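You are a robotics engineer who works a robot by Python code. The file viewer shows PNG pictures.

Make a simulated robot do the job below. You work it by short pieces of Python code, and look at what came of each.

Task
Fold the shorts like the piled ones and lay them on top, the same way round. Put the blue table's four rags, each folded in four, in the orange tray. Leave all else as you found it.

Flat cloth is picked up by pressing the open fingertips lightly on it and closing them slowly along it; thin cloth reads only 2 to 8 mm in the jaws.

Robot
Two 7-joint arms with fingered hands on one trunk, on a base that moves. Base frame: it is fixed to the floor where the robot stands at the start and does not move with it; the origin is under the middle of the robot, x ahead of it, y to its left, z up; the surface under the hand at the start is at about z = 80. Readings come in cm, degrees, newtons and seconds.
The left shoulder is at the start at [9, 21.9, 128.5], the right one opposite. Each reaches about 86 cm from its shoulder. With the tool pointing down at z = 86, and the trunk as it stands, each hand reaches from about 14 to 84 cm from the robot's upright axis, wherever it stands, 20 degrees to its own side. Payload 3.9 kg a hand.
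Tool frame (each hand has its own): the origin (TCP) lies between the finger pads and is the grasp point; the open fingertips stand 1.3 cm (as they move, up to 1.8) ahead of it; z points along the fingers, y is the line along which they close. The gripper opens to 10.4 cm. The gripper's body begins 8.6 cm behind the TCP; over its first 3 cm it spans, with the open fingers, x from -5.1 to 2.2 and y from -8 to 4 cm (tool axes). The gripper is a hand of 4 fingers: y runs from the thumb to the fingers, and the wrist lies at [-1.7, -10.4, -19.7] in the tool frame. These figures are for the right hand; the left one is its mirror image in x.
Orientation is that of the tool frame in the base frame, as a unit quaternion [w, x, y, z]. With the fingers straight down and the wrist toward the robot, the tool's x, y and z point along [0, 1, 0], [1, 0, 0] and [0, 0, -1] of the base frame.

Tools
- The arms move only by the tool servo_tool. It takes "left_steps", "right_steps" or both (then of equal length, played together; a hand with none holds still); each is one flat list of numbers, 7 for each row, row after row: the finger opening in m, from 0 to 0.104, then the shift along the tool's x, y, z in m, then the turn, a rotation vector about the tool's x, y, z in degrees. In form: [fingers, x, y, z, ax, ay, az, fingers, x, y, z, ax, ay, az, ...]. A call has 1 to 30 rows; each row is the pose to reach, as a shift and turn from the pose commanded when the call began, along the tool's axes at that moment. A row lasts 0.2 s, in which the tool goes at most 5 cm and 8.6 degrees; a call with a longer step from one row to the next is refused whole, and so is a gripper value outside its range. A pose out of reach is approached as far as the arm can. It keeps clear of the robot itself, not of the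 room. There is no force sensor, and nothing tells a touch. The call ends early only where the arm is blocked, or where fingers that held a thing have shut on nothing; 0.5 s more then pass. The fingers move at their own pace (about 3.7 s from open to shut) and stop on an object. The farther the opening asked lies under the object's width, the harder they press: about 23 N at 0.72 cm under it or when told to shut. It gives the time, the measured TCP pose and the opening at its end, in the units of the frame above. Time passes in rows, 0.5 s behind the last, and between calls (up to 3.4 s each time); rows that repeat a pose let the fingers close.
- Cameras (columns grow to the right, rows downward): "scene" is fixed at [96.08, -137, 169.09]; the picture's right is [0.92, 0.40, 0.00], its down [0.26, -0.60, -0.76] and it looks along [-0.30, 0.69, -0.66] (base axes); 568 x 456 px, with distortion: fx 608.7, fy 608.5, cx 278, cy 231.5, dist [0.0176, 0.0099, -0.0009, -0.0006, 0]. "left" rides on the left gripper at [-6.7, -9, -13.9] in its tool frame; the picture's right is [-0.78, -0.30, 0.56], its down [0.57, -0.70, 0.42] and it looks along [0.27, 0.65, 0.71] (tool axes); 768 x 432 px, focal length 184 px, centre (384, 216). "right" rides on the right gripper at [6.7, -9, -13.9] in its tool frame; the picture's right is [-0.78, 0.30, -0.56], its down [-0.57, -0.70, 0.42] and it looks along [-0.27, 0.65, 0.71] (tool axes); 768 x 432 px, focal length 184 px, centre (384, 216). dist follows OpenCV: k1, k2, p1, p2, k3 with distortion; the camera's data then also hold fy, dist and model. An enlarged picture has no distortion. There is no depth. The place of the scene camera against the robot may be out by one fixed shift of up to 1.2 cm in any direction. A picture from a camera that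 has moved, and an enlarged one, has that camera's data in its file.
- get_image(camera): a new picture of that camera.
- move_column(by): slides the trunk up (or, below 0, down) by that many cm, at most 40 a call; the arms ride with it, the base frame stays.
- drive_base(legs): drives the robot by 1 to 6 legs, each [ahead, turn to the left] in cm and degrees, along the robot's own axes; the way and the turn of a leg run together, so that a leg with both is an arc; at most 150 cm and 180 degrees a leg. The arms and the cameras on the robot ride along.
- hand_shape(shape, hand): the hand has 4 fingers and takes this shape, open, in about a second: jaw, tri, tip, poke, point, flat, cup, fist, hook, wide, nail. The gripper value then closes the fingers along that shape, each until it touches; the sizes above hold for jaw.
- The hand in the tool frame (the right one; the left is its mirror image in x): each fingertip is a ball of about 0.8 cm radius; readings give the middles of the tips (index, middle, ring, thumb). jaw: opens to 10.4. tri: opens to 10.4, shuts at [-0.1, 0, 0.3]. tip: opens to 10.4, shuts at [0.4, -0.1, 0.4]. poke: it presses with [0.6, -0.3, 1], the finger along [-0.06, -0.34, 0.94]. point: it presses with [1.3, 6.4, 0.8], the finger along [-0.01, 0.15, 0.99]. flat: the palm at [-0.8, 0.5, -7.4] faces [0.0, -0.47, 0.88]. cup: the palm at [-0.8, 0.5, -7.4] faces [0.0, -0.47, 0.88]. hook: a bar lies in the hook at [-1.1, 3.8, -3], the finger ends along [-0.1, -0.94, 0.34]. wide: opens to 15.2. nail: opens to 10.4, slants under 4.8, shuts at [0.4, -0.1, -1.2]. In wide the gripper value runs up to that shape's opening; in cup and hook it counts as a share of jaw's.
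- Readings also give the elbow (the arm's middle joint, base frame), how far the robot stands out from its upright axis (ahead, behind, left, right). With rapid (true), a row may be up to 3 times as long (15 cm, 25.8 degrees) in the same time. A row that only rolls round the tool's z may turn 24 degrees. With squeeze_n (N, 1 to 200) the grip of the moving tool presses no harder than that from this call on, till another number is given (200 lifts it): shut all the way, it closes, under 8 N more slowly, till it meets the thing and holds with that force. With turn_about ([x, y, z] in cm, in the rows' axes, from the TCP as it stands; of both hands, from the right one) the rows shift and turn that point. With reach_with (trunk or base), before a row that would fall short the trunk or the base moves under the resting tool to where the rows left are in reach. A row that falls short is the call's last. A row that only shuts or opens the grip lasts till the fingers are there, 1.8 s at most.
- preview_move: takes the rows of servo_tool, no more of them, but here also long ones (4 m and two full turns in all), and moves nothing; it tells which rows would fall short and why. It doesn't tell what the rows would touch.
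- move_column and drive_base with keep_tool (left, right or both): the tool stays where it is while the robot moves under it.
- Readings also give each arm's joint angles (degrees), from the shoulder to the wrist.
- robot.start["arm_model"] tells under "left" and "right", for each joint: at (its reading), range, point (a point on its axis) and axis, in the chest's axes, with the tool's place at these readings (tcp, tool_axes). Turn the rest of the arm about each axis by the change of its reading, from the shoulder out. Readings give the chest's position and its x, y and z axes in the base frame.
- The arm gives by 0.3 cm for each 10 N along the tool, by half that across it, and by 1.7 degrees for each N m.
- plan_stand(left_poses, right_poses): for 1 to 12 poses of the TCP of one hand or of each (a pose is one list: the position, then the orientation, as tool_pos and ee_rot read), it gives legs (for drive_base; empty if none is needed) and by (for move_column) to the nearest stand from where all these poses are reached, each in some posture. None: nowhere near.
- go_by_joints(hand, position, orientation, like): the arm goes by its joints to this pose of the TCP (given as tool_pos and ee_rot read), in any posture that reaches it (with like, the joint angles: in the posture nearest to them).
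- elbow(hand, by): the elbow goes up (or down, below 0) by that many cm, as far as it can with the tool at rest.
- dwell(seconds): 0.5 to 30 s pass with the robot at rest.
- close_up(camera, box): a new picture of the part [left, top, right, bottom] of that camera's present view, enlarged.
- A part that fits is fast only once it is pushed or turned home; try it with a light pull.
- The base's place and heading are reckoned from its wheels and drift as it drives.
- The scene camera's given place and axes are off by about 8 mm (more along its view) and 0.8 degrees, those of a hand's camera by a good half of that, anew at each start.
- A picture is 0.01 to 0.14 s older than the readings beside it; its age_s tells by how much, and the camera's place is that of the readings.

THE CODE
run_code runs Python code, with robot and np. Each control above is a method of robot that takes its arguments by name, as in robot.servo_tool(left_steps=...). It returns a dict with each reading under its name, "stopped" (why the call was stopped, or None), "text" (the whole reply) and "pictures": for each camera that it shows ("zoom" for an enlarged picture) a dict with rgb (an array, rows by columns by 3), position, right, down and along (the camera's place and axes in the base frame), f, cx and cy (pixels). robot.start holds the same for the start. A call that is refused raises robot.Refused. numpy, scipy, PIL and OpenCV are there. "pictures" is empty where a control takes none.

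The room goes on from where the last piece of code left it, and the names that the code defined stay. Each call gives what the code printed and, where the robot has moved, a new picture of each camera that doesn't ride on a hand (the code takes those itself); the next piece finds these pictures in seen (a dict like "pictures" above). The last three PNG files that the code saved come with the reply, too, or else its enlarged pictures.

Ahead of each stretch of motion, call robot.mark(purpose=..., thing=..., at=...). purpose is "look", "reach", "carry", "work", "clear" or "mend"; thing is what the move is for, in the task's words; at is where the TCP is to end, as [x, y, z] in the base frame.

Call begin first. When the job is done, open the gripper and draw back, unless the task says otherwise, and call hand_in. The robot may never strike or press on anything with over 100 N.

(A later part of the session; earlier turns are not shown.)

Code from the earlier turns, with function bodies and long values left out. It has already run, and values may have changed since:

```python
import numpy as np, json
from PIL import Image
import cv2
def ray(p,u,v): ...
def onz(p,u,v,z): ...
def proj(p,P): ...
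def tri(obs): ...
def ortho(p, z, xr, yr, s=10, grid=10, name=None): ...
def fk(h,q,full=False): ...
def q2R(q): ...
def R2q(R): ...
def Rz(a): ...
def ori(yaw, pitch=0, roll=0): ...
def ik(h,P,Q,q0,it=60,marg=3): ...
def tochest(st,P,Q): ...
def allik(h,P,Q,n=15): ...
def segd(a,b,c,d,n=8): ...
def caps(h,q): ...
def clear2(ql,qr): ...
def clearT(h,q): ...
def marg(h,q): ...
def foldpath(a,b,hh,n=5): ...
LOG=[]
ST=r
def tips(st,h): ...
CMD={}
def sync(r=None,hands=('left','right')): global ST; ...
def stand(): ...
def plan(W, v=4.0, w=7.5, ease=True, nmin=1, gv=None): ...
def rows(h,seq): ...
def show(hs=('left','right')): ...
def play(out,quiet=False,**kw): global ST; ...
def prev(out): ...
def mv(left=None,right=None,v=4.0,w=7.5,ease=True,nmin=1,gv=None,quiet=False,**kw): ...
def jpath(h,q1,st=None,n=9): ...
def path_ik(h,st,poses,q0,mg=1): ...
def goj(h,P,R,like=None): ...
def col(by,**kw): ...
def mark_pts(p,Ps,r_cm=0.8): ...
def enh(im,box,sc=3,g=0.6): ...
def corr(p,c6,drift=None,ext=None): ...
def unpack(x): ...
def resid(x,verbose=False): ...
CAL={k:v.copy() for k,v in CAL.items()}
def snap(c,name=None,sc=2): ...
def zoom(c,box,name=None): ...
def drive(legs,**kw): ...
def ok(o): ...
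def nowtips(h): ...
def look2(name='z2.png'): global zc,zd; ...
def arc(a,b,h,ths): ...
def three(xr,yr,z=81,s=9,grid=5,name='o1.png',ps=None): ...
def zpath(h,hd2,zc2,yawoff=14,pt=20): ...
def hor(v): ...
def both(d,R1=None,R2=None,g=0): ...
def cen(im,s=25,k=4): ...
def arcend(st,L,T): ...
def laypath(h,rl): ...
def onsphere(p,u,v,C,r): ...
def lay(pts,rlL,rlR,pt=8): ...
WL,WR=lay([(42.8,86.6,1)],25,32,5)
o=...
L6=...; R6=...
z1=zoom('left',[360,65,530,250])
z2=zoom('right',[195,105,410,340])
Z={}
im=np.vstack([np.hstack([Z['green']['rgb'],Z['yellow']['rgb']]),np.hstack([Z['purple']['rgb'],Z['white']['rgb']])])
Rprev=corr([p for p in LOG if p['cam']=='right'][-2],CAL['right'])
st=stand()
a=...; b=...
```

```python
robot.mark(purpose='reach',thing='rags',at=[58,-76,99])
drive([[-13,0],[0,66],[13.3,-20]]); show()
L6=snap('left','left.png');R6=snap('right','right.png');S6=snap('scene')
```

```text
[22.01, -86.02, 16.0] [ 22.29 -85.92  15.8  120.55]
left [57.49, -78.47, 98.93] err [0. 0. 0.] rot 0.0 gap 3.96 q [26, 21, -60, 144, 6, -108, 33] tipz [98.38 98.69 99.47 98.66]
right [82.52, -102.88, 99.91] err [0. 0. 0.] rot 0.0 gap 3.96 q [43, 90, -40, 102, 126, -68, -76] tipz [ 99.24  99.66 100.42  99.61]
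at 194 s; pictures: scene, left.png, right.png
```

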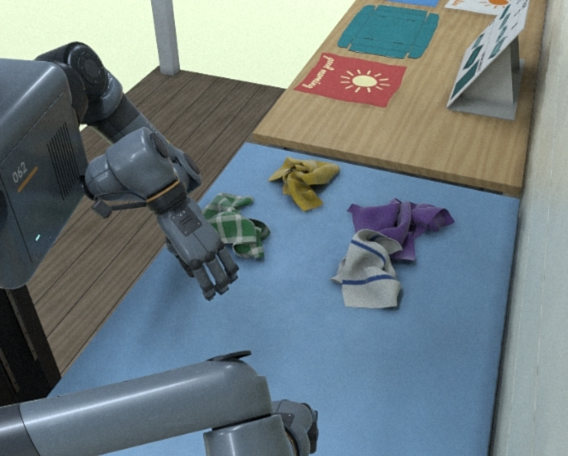

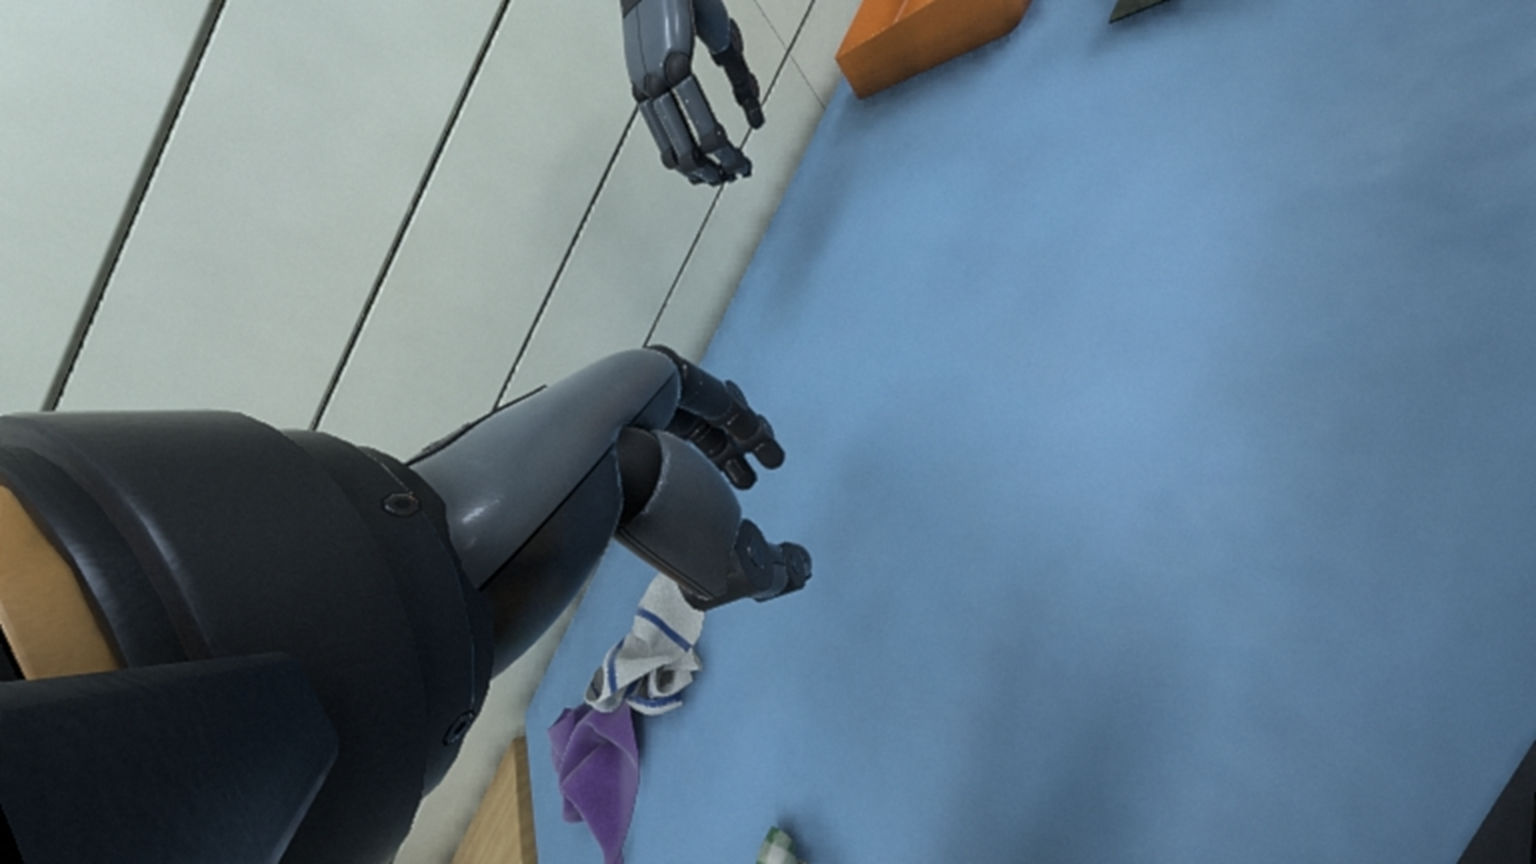

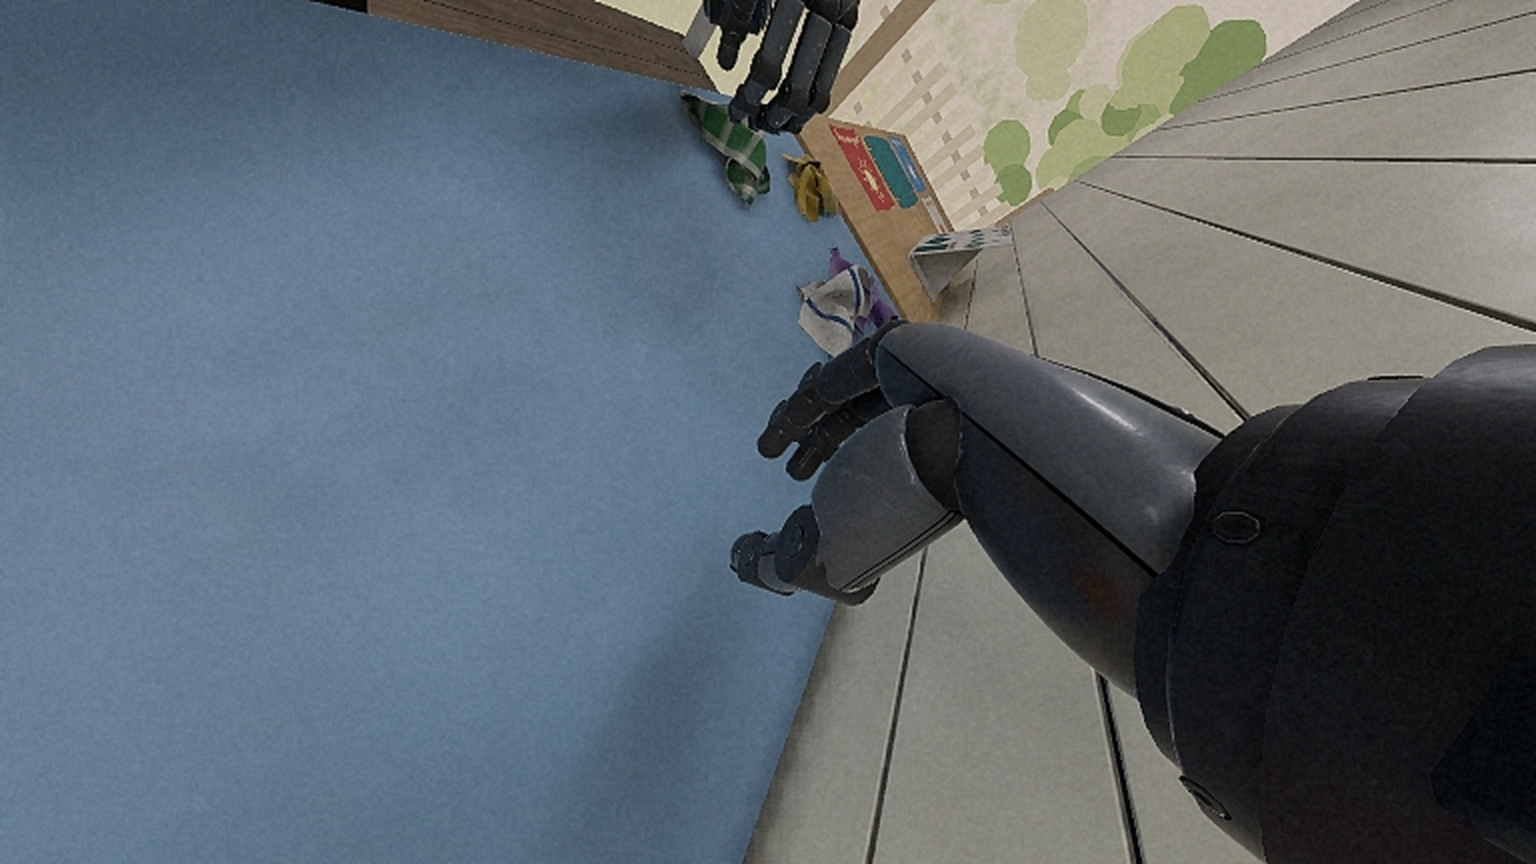

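```python
robot.mark(purpose='reach',thing='white rag',at=[74,-38,95])
o=plan({'left':[([72,-38,96],ori(10,0,0),3.6)],'right':[([72,-64,91],ori(65,0,0),3.4)]},v=4)
if ok(o):
    play(o); print(ST['left_elbow'],ST['right_elbow'])
    L6=snap('left','left.png');R6=snap('right','right.png');S6=snap('scene')
```

```text
left [71.95, -38.0, 96.07] err [-0.05  0.    0.07] rot 0.3 gap 3.6 q [20, 31, 0, 107, 30, -87, 10] tipz [95.64 95.67 96.07 95.82]
right [71.92, -64.01, 91.03] err [-0.08 -0.01  0.03] rot 0.3 gap 3.44 q [57, 36, -68, 107, 46, -59, 34] tipz [90.63 90.63 91.06 90.72]
[31.7, -45.31, 98.59] [62.8, -108.68, 109.58]
at 197 s; pictures: scene, left.png, right.png
```

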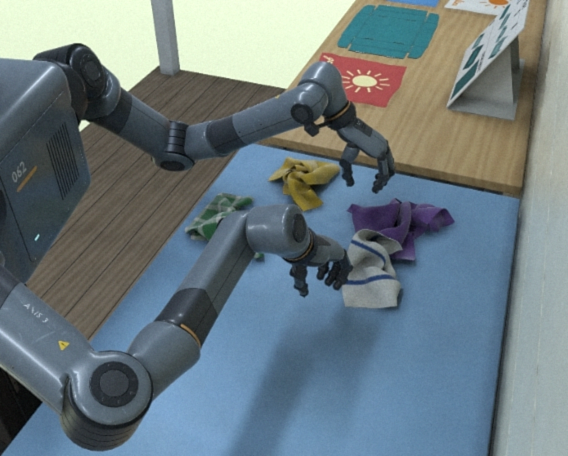

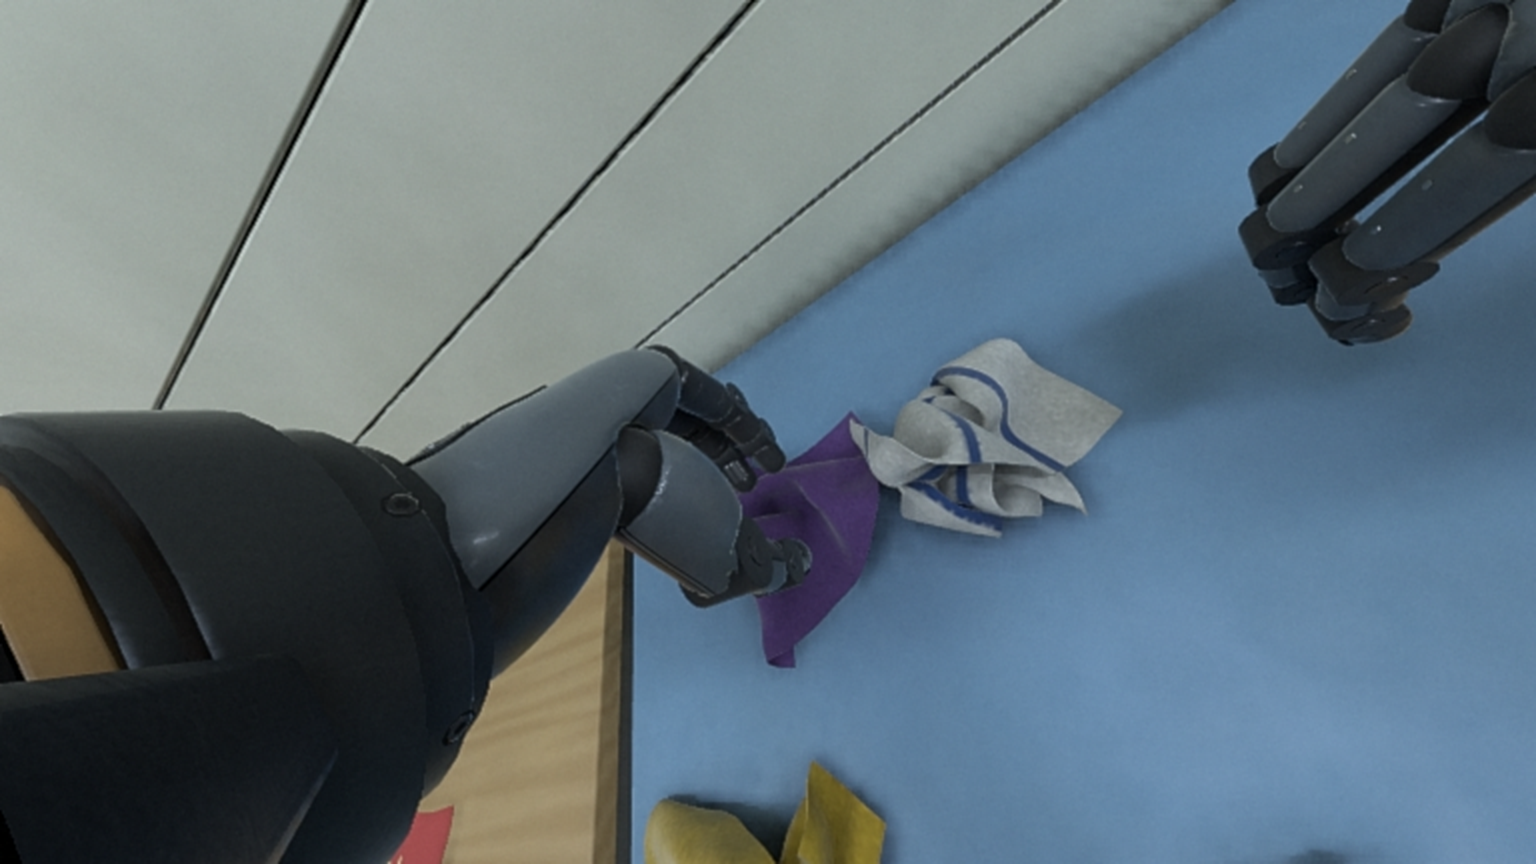

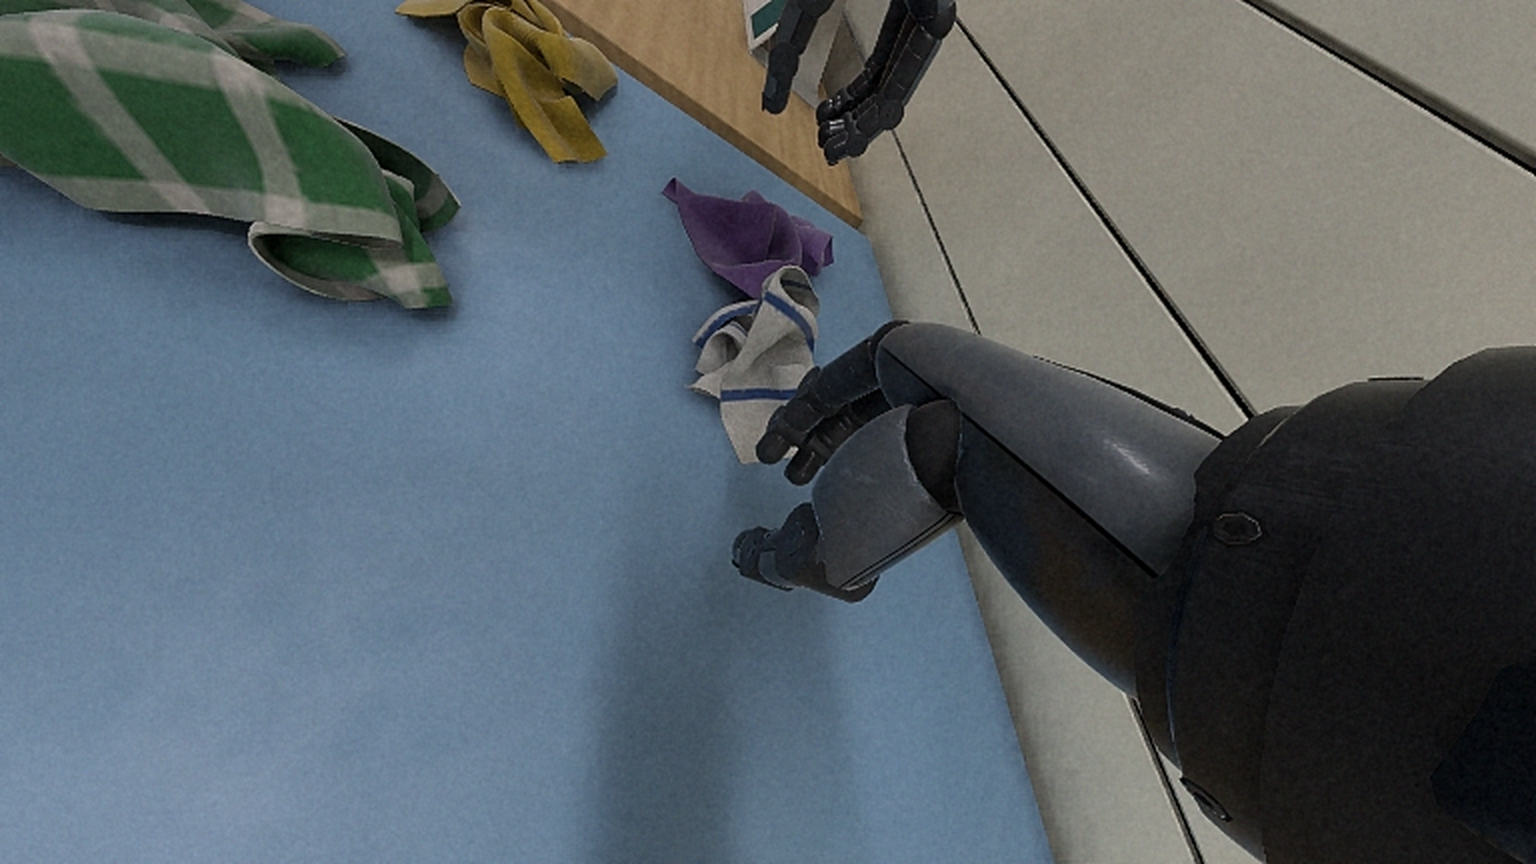

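```python
SD=np.zeros(3)  # extra scene shift for base drift
_zoom=zoom;_snap2=snap
def fixs(p,c):
    if c=='scene': p=dict(p);p['position']=p['position']+SD
    return p
def zoom(c,box,name=None): return fixs(_zoom(c,box,name),c)
def snap(c,name=None,sc=2): return fixs(_snap2(c,name,sc),c)
def zat(c,P,r):
    p=snap(c); P=np.array(P,float); H,W=p['rgb'].shape[:2]
    pts=P+r*np.array([[1,0,0],[-1,0,0],[0,1,0],[0,-1,0],[.7,.7,0],[-.7,.7,0],[.7,-.7,0],[-.7,-.7,0],[0,0,.6],[0,0,-.6]])
    uv=proj(p,pts); lo=np.clip(uv.min(0),0,[W-12,H-12]); hi=np.clip(uv.max(0),lo+12,[W,H])
    return zoom(c,[lo[0],lo[1],hi[0],hi[1]])
def scaled(p,s,x0=0,y0=0,w=None,h=None):
    q=dict(p); im=p['rgb']; w=w or im.shape[1]-x0; h=h or im.shape[0]-y0
    q['rgb']=cv2.resize(np.ascontiguousarray(im[y0:y0+h,x0:x0+w]),None,fx=s,fy=s,interpolation=cv2.INTER_CUBIC)
    q['f']=p['f']*s;q['cx']=(p['cx']-x0+.5)*s-.5;q['cy']=(p['cy']-y0+.5)*s-.5
    if 'fy' in p:q['fy']=p['fy']*s
    return q
V={}
def views(P,r=14,cams=('scene','left','right'),g=0.75):
    for c in cams:
        z=zat(c,P,r); H,W=z['rgb'].shape[:2]
        if c!='scene':
            u=int(np.clip(proj(z,P)[0]-280,0,W-560)); z=scaled(z,2,u,0,560,H)
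        else: z=scaled(z,2)
        V[c[0]]=z; a=z['rgb'].astype(float); a=(a/max(120,np.percentile(a,99.7))).clip(0,1)**g*255
        Image.fromarray(a.astype(np.uint8)).save(f'v{c[0]}.png')
def T(**k):
    X,e=tri([(V[c],u,v) for c,(u,v) in k.items()]); print(X.round(1),np.round(e,2)); return X
views([78,-46,83],14)
```

```text
at 197 s; pictures: vs.png, vl.png, vr.png
```

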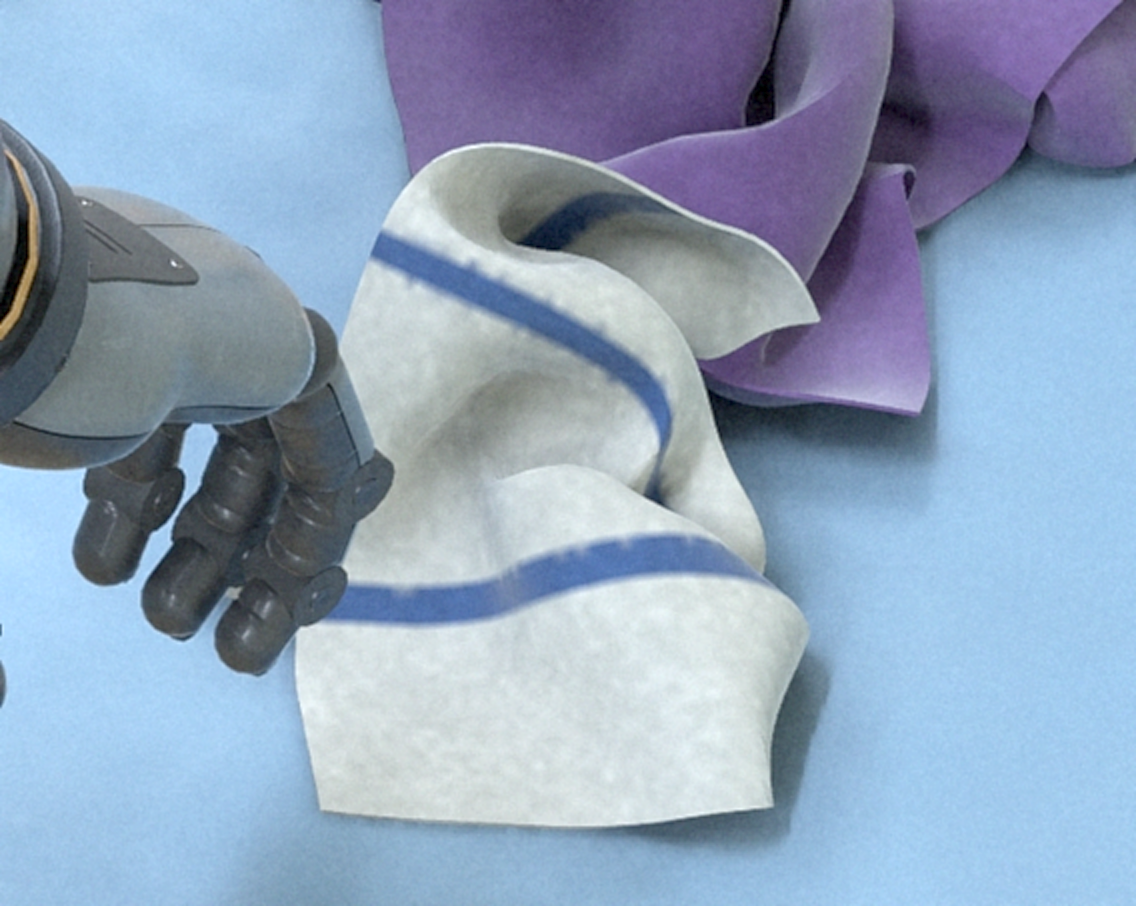

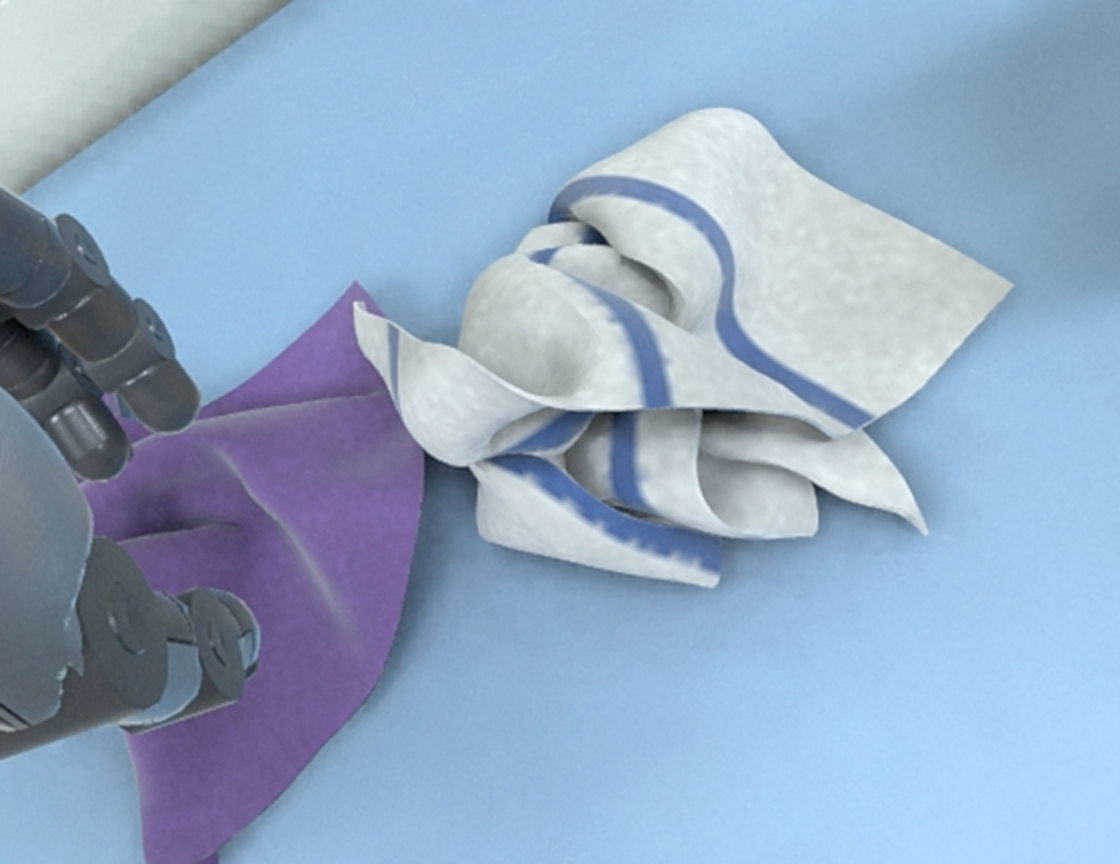

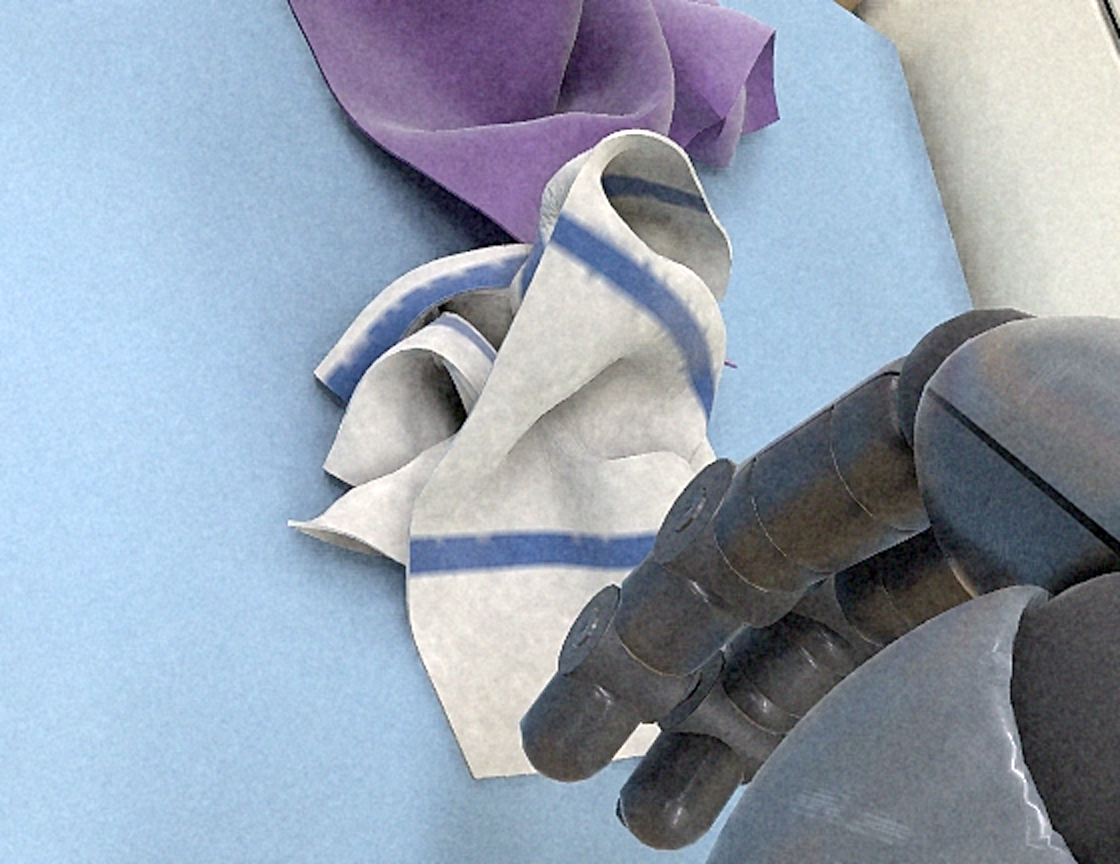

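```python
pairs=[dict(s=(320,810),l=(1014,286),r=(473,778)),dict(s=(377,246),l=(655,408),r=(556,226)),dict(s=(920,414),l=(357,282),r=(737,366))]
for k in pairs:
    X=T(l=k['l'],r=k['r']); o_,d_=ray(V['s'],*k['s']); e=(X-o_)-((X-o_)@d_)*d_; print('   scene miss',e.round(2), onz(V['s'],*k['s'],X[2]).round(1))
T(l=(868,422),r=(410,555)); T(l=(926,534),r=(288,523)); T(l=(718,586),r=(314,374))
print('B'); T(s=(820,320),l=(356,302)); T(s=(685,213),l=(394,325)); T(s=(762,240),l=(372,316)); T(l=(394,325),r=(705,203))
```

```text
[ 76.1 -57.2  80.5] [0.27 0.27]
   scene miss [-0.11  0.22  0.22] [ 76.3 -57.6  80.5]
[ 73.4 -47.4  88.8] [0.39 0.39]
   scene miss [-0.24  0.16  0.25] [ 73.8 -47.9  88.8]
[ 85.4 -40.8  82.3] [0.43 0.43]
   scene miss [-0.38  0.18  0.25] [ 85.8 -41.3  82.3]
[ 73.6 -52.1  81.7] [0.29 0.29]
[ 70.7 -51.8  81. ] [0.29 0.29]
[ 71.  -46.9  81.1] [0.32 0.32]
B
[ 83.  -40.8  83.9] [0.03 0.03]
[ 79.5 -42.2  87.1] [0.2 0.2]
[ 81.1 -41.3  85.9] [0.4 0.4]
[ 79.1 -42.5  88. ] [0.36 0.36]
at 197 s; pictures: none, as the robot has not moved
```

```python
SD=np.array([-0.25,0.35,0.05])
robot.mark(purpose='reach',thing='white rag',at=[80.3,-41.7,85.1])
RL=ori(-68,0,12);RR=ori(32,2,2)
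pl=np.array([80.3,-41.7,85.1]);pr=np.array([76.3,-54.8,81.4])
o=plan({'left':[(pl+[-1.5,0.3,6.5],RL,2.6)],'right':[(pr+[-0.5,-0.5,4],RR,3.0)]},v=3)
if ok(plan({'left':[(pl+[-1.5,0.3,6.5],RL,2.6),(pl,RL,2.6)],'right':[(pr+[0,0,4],RR,3.0),(pr,RR,3.0)]},v=3)):
    play(o); views([79,-47,85],11)
```

```text
left [78.8, -41.46, 91.67] err [ 0.   -0.06  0.07] rot 0.2 gap 2.68 q [40, 36, -9, 74, 72, -87, -73] tipz [91.12 91.46 92.27 91.43]
right [75.72, -55.34, 85.35] err [-0.08 -0.04 -0.05] rot 0.4 gap 3.04 q [57, 12, -71, 78, 22, -65, 68] tipz [84.98 85.   85.4  84.99]
at 200 s; pictures: scene, vs.png, vl.png, vr.png
```

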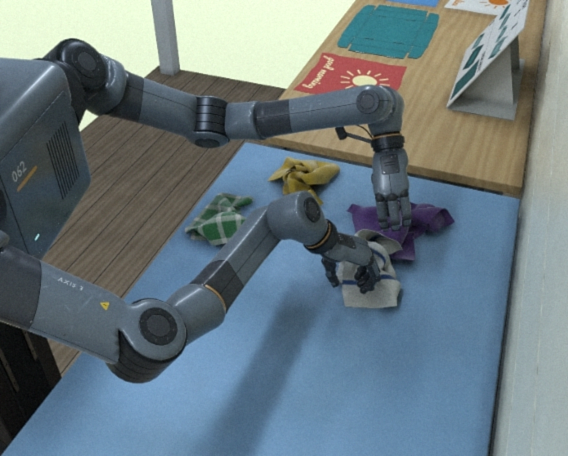

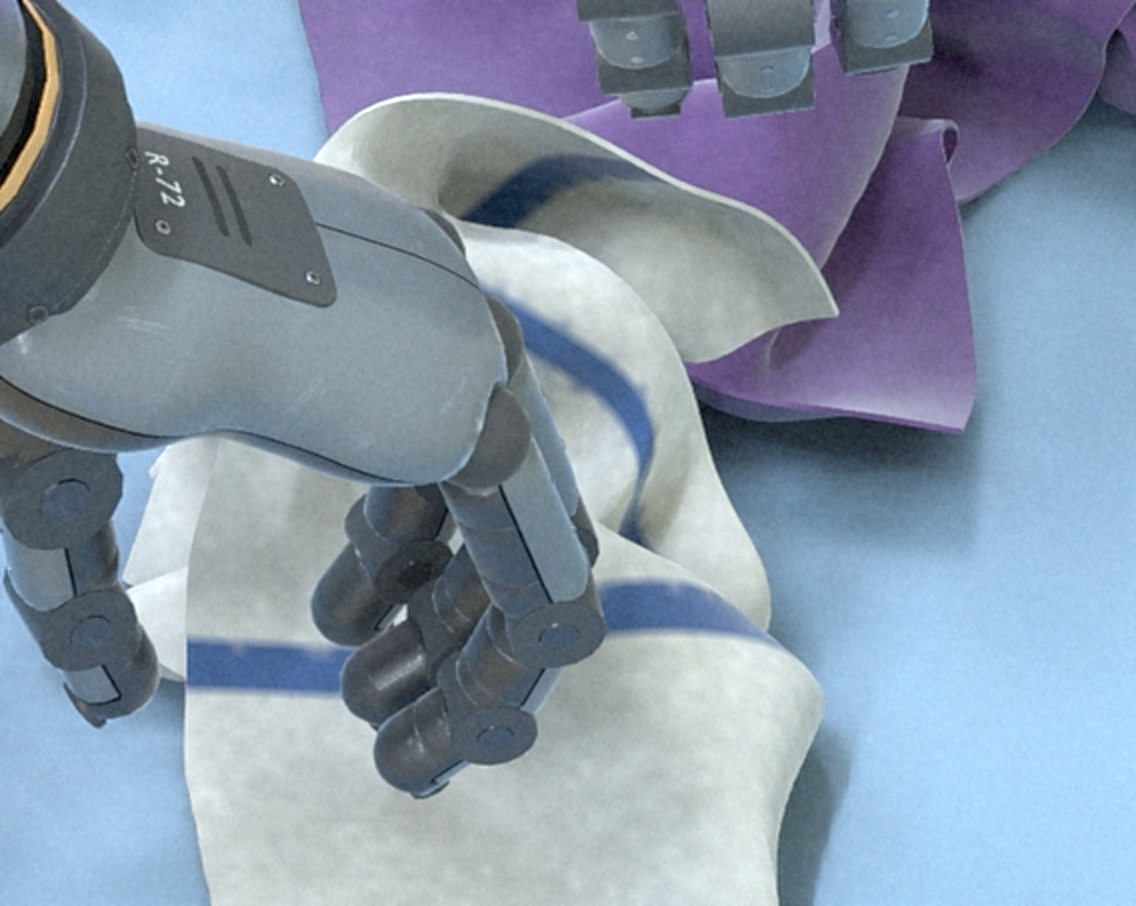

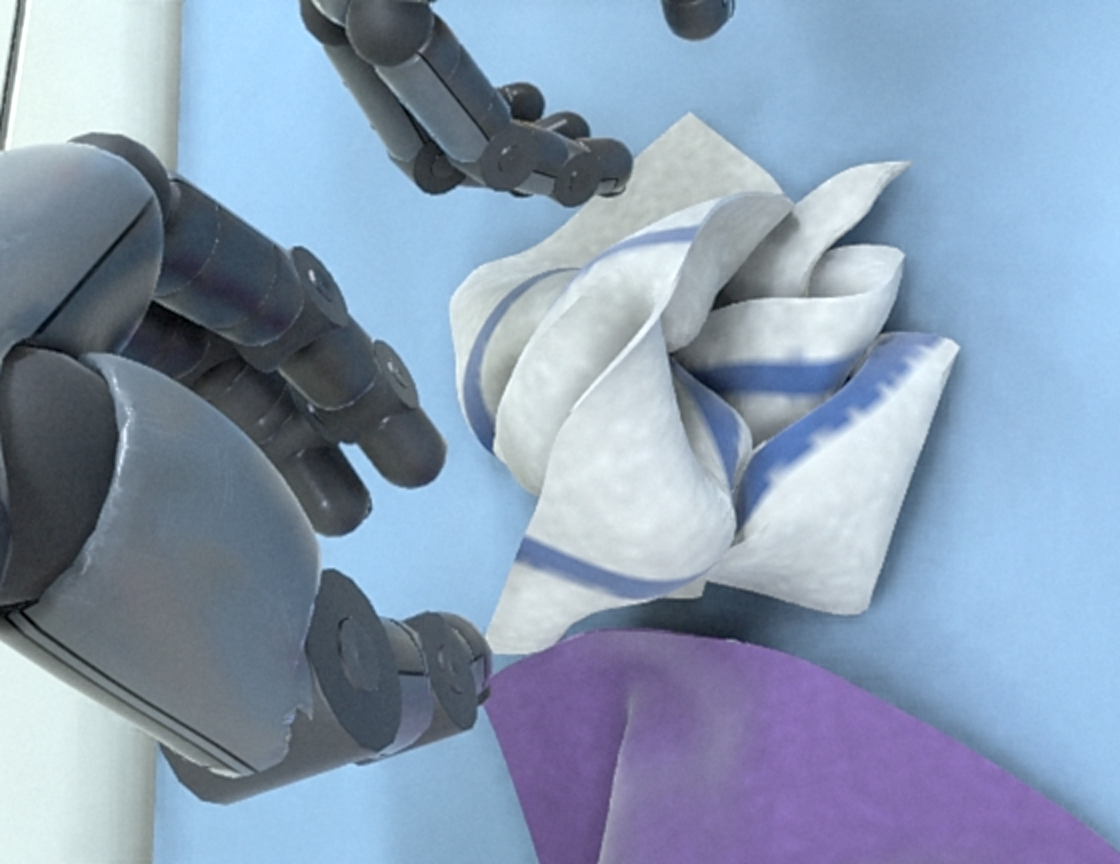

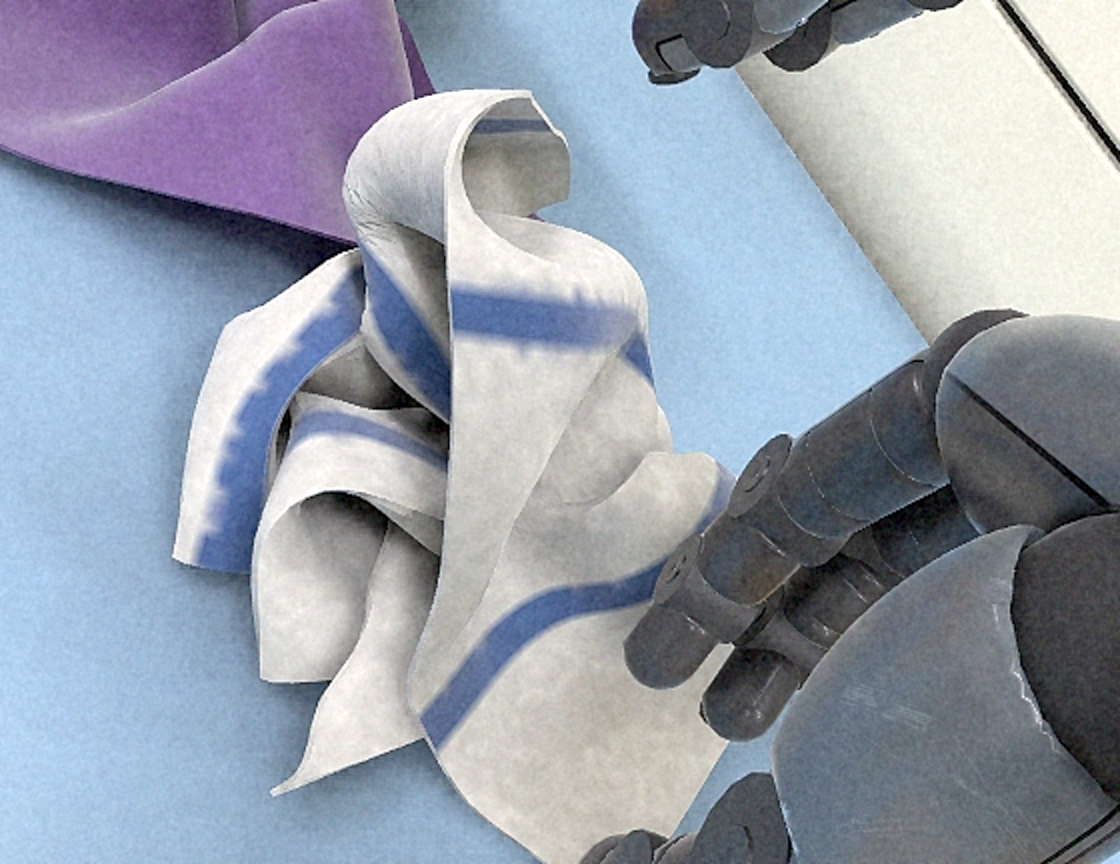

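```python
T(l=(524,548),s=(657,177),r=(545,128)); T(s=(837,316),r=(569,198)); T(l=(487,645),r=(566,145)); T(l=(690,113),s=(216,935))
pl=np.array([80.5,-41.6,85.3])
mv(left=[(pl+[-0.3,0,3],None,2.6),(pl,None,2.6)],right=[(pr+[0,0,2],None,3.0),(pr,None,3.0)],v=[1.5,0.9])
views([80,-44,85],7)
```

```text
[ 79.2 -42.5  87.7] [0.47 0.17 0.46]
[ 82.9 -41.7  85. ] [0.05 0.05]
[ 82.1 -41.1  85.8] [0.47 0.47]
[ 76.  -57.2  80.2] [0.01 0.01]
left [80.43, -41.64, 85.38] err [-0.07 -0.04  0.08] rot 0.2 gap 2.68 q [42, 32, -13, 61, 71, -81, -81] tipz [84.83 85.17 85.98 85.14]
right [76.18, -54.82, 81.51] err [-0.12 -0.02  0.11] rot 0.4 gap 3.0 q [55, 8, -73, 70, 20, -59, 68] tipz [81.14 81.16 81.56 81.15]
at 202 s; pictures: scene, vs.png, vl.png, vr.png
```

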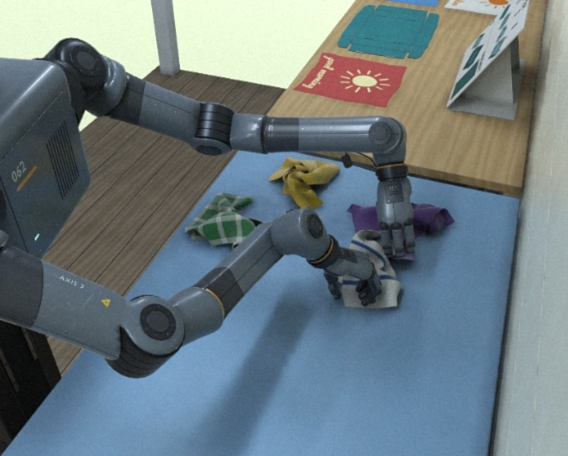

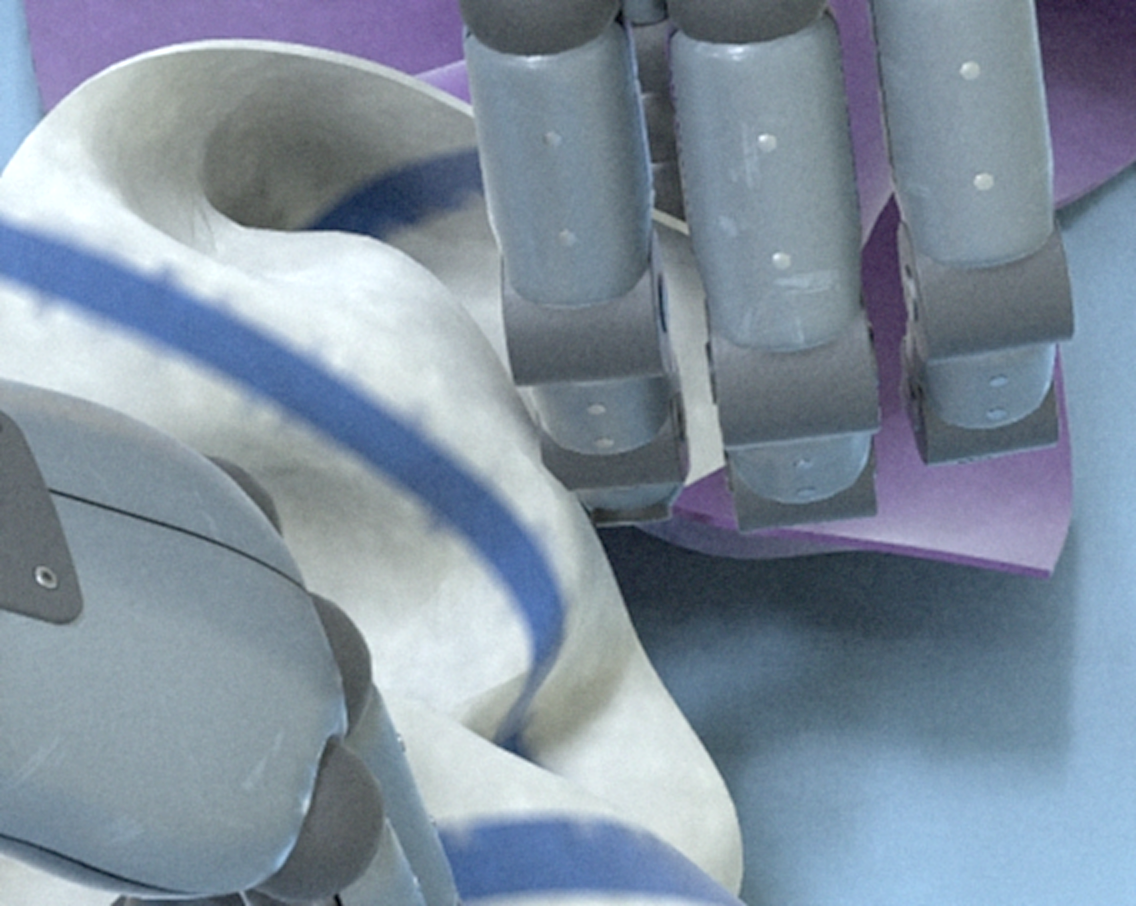

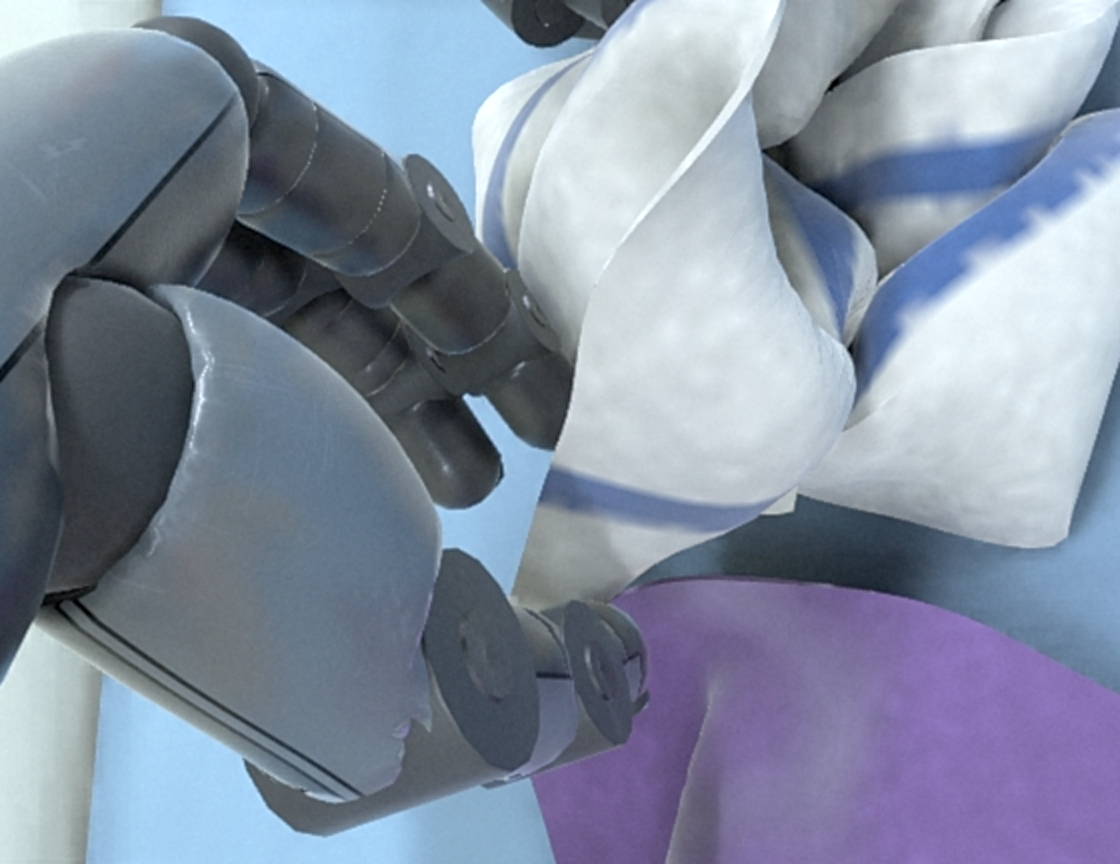

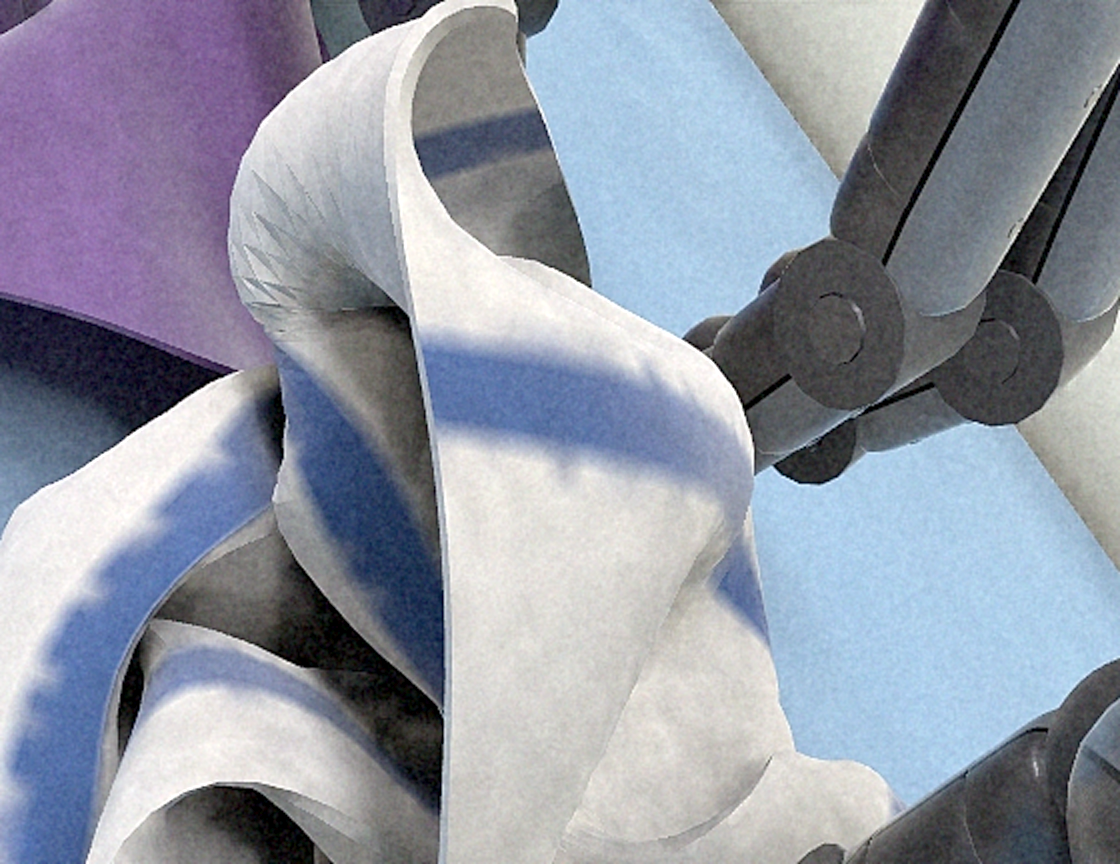

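```python
mv(left=[(pl,None,0),(None,None,0)],right=[(pr+1.4*hor(RR[:,1])-[0,0,.25],None,0),(None,None,0)],v=0.25,gv=0.4,ease=False)
look2('z1.png')
robot.mark(purpose='carry',thing='white rag',at=[72,-46,98])
mv(left=[([79.5,-42,92],None,0),([75,-45,99],ori(-35,0,8),0)],right=[([76.5,-55.5,88],None,0),([73,-65,97],ori(25,0,2),0)],v=2.5)
L6=snap('left','left.png');R6=snap('right','right.png')
```

```text
left [80.39, -41.65, 85.39] err [-0.11 -0.05  0.09] rot 0.2 gap 0.24 q [42, 32, -13, 61, 71, -81, -81] tipz [84.84 85.51 86.05 85.49]
right [77.37, -54.08, 81.41] err [-0.12 -0.02  0.26] rot 0.3 gap 0.48 q [57, 6, -73, 65, 22, -57, 66] tipz [81.   81.09 81.33 81.47]
left [74.9, -45.03, 99.05] err [-0.1  -0.03  0.05] rot 0.3 gap 0.0 q [29, 37, -6, 104, 56, -87, -26] tipz [98.54 99.02 99.46 99.  ]
right [72.88, -65.0, 96.98] err [-0.12  0.   -0.02] rot 0.2 gap 0.0 q [55, 28, -60, 110, 28, -89, 71] tipz [96.59 96.71 96.86 96.9 ]
at 208 s; pictures: scene, z1.png, left.png, right.png
```

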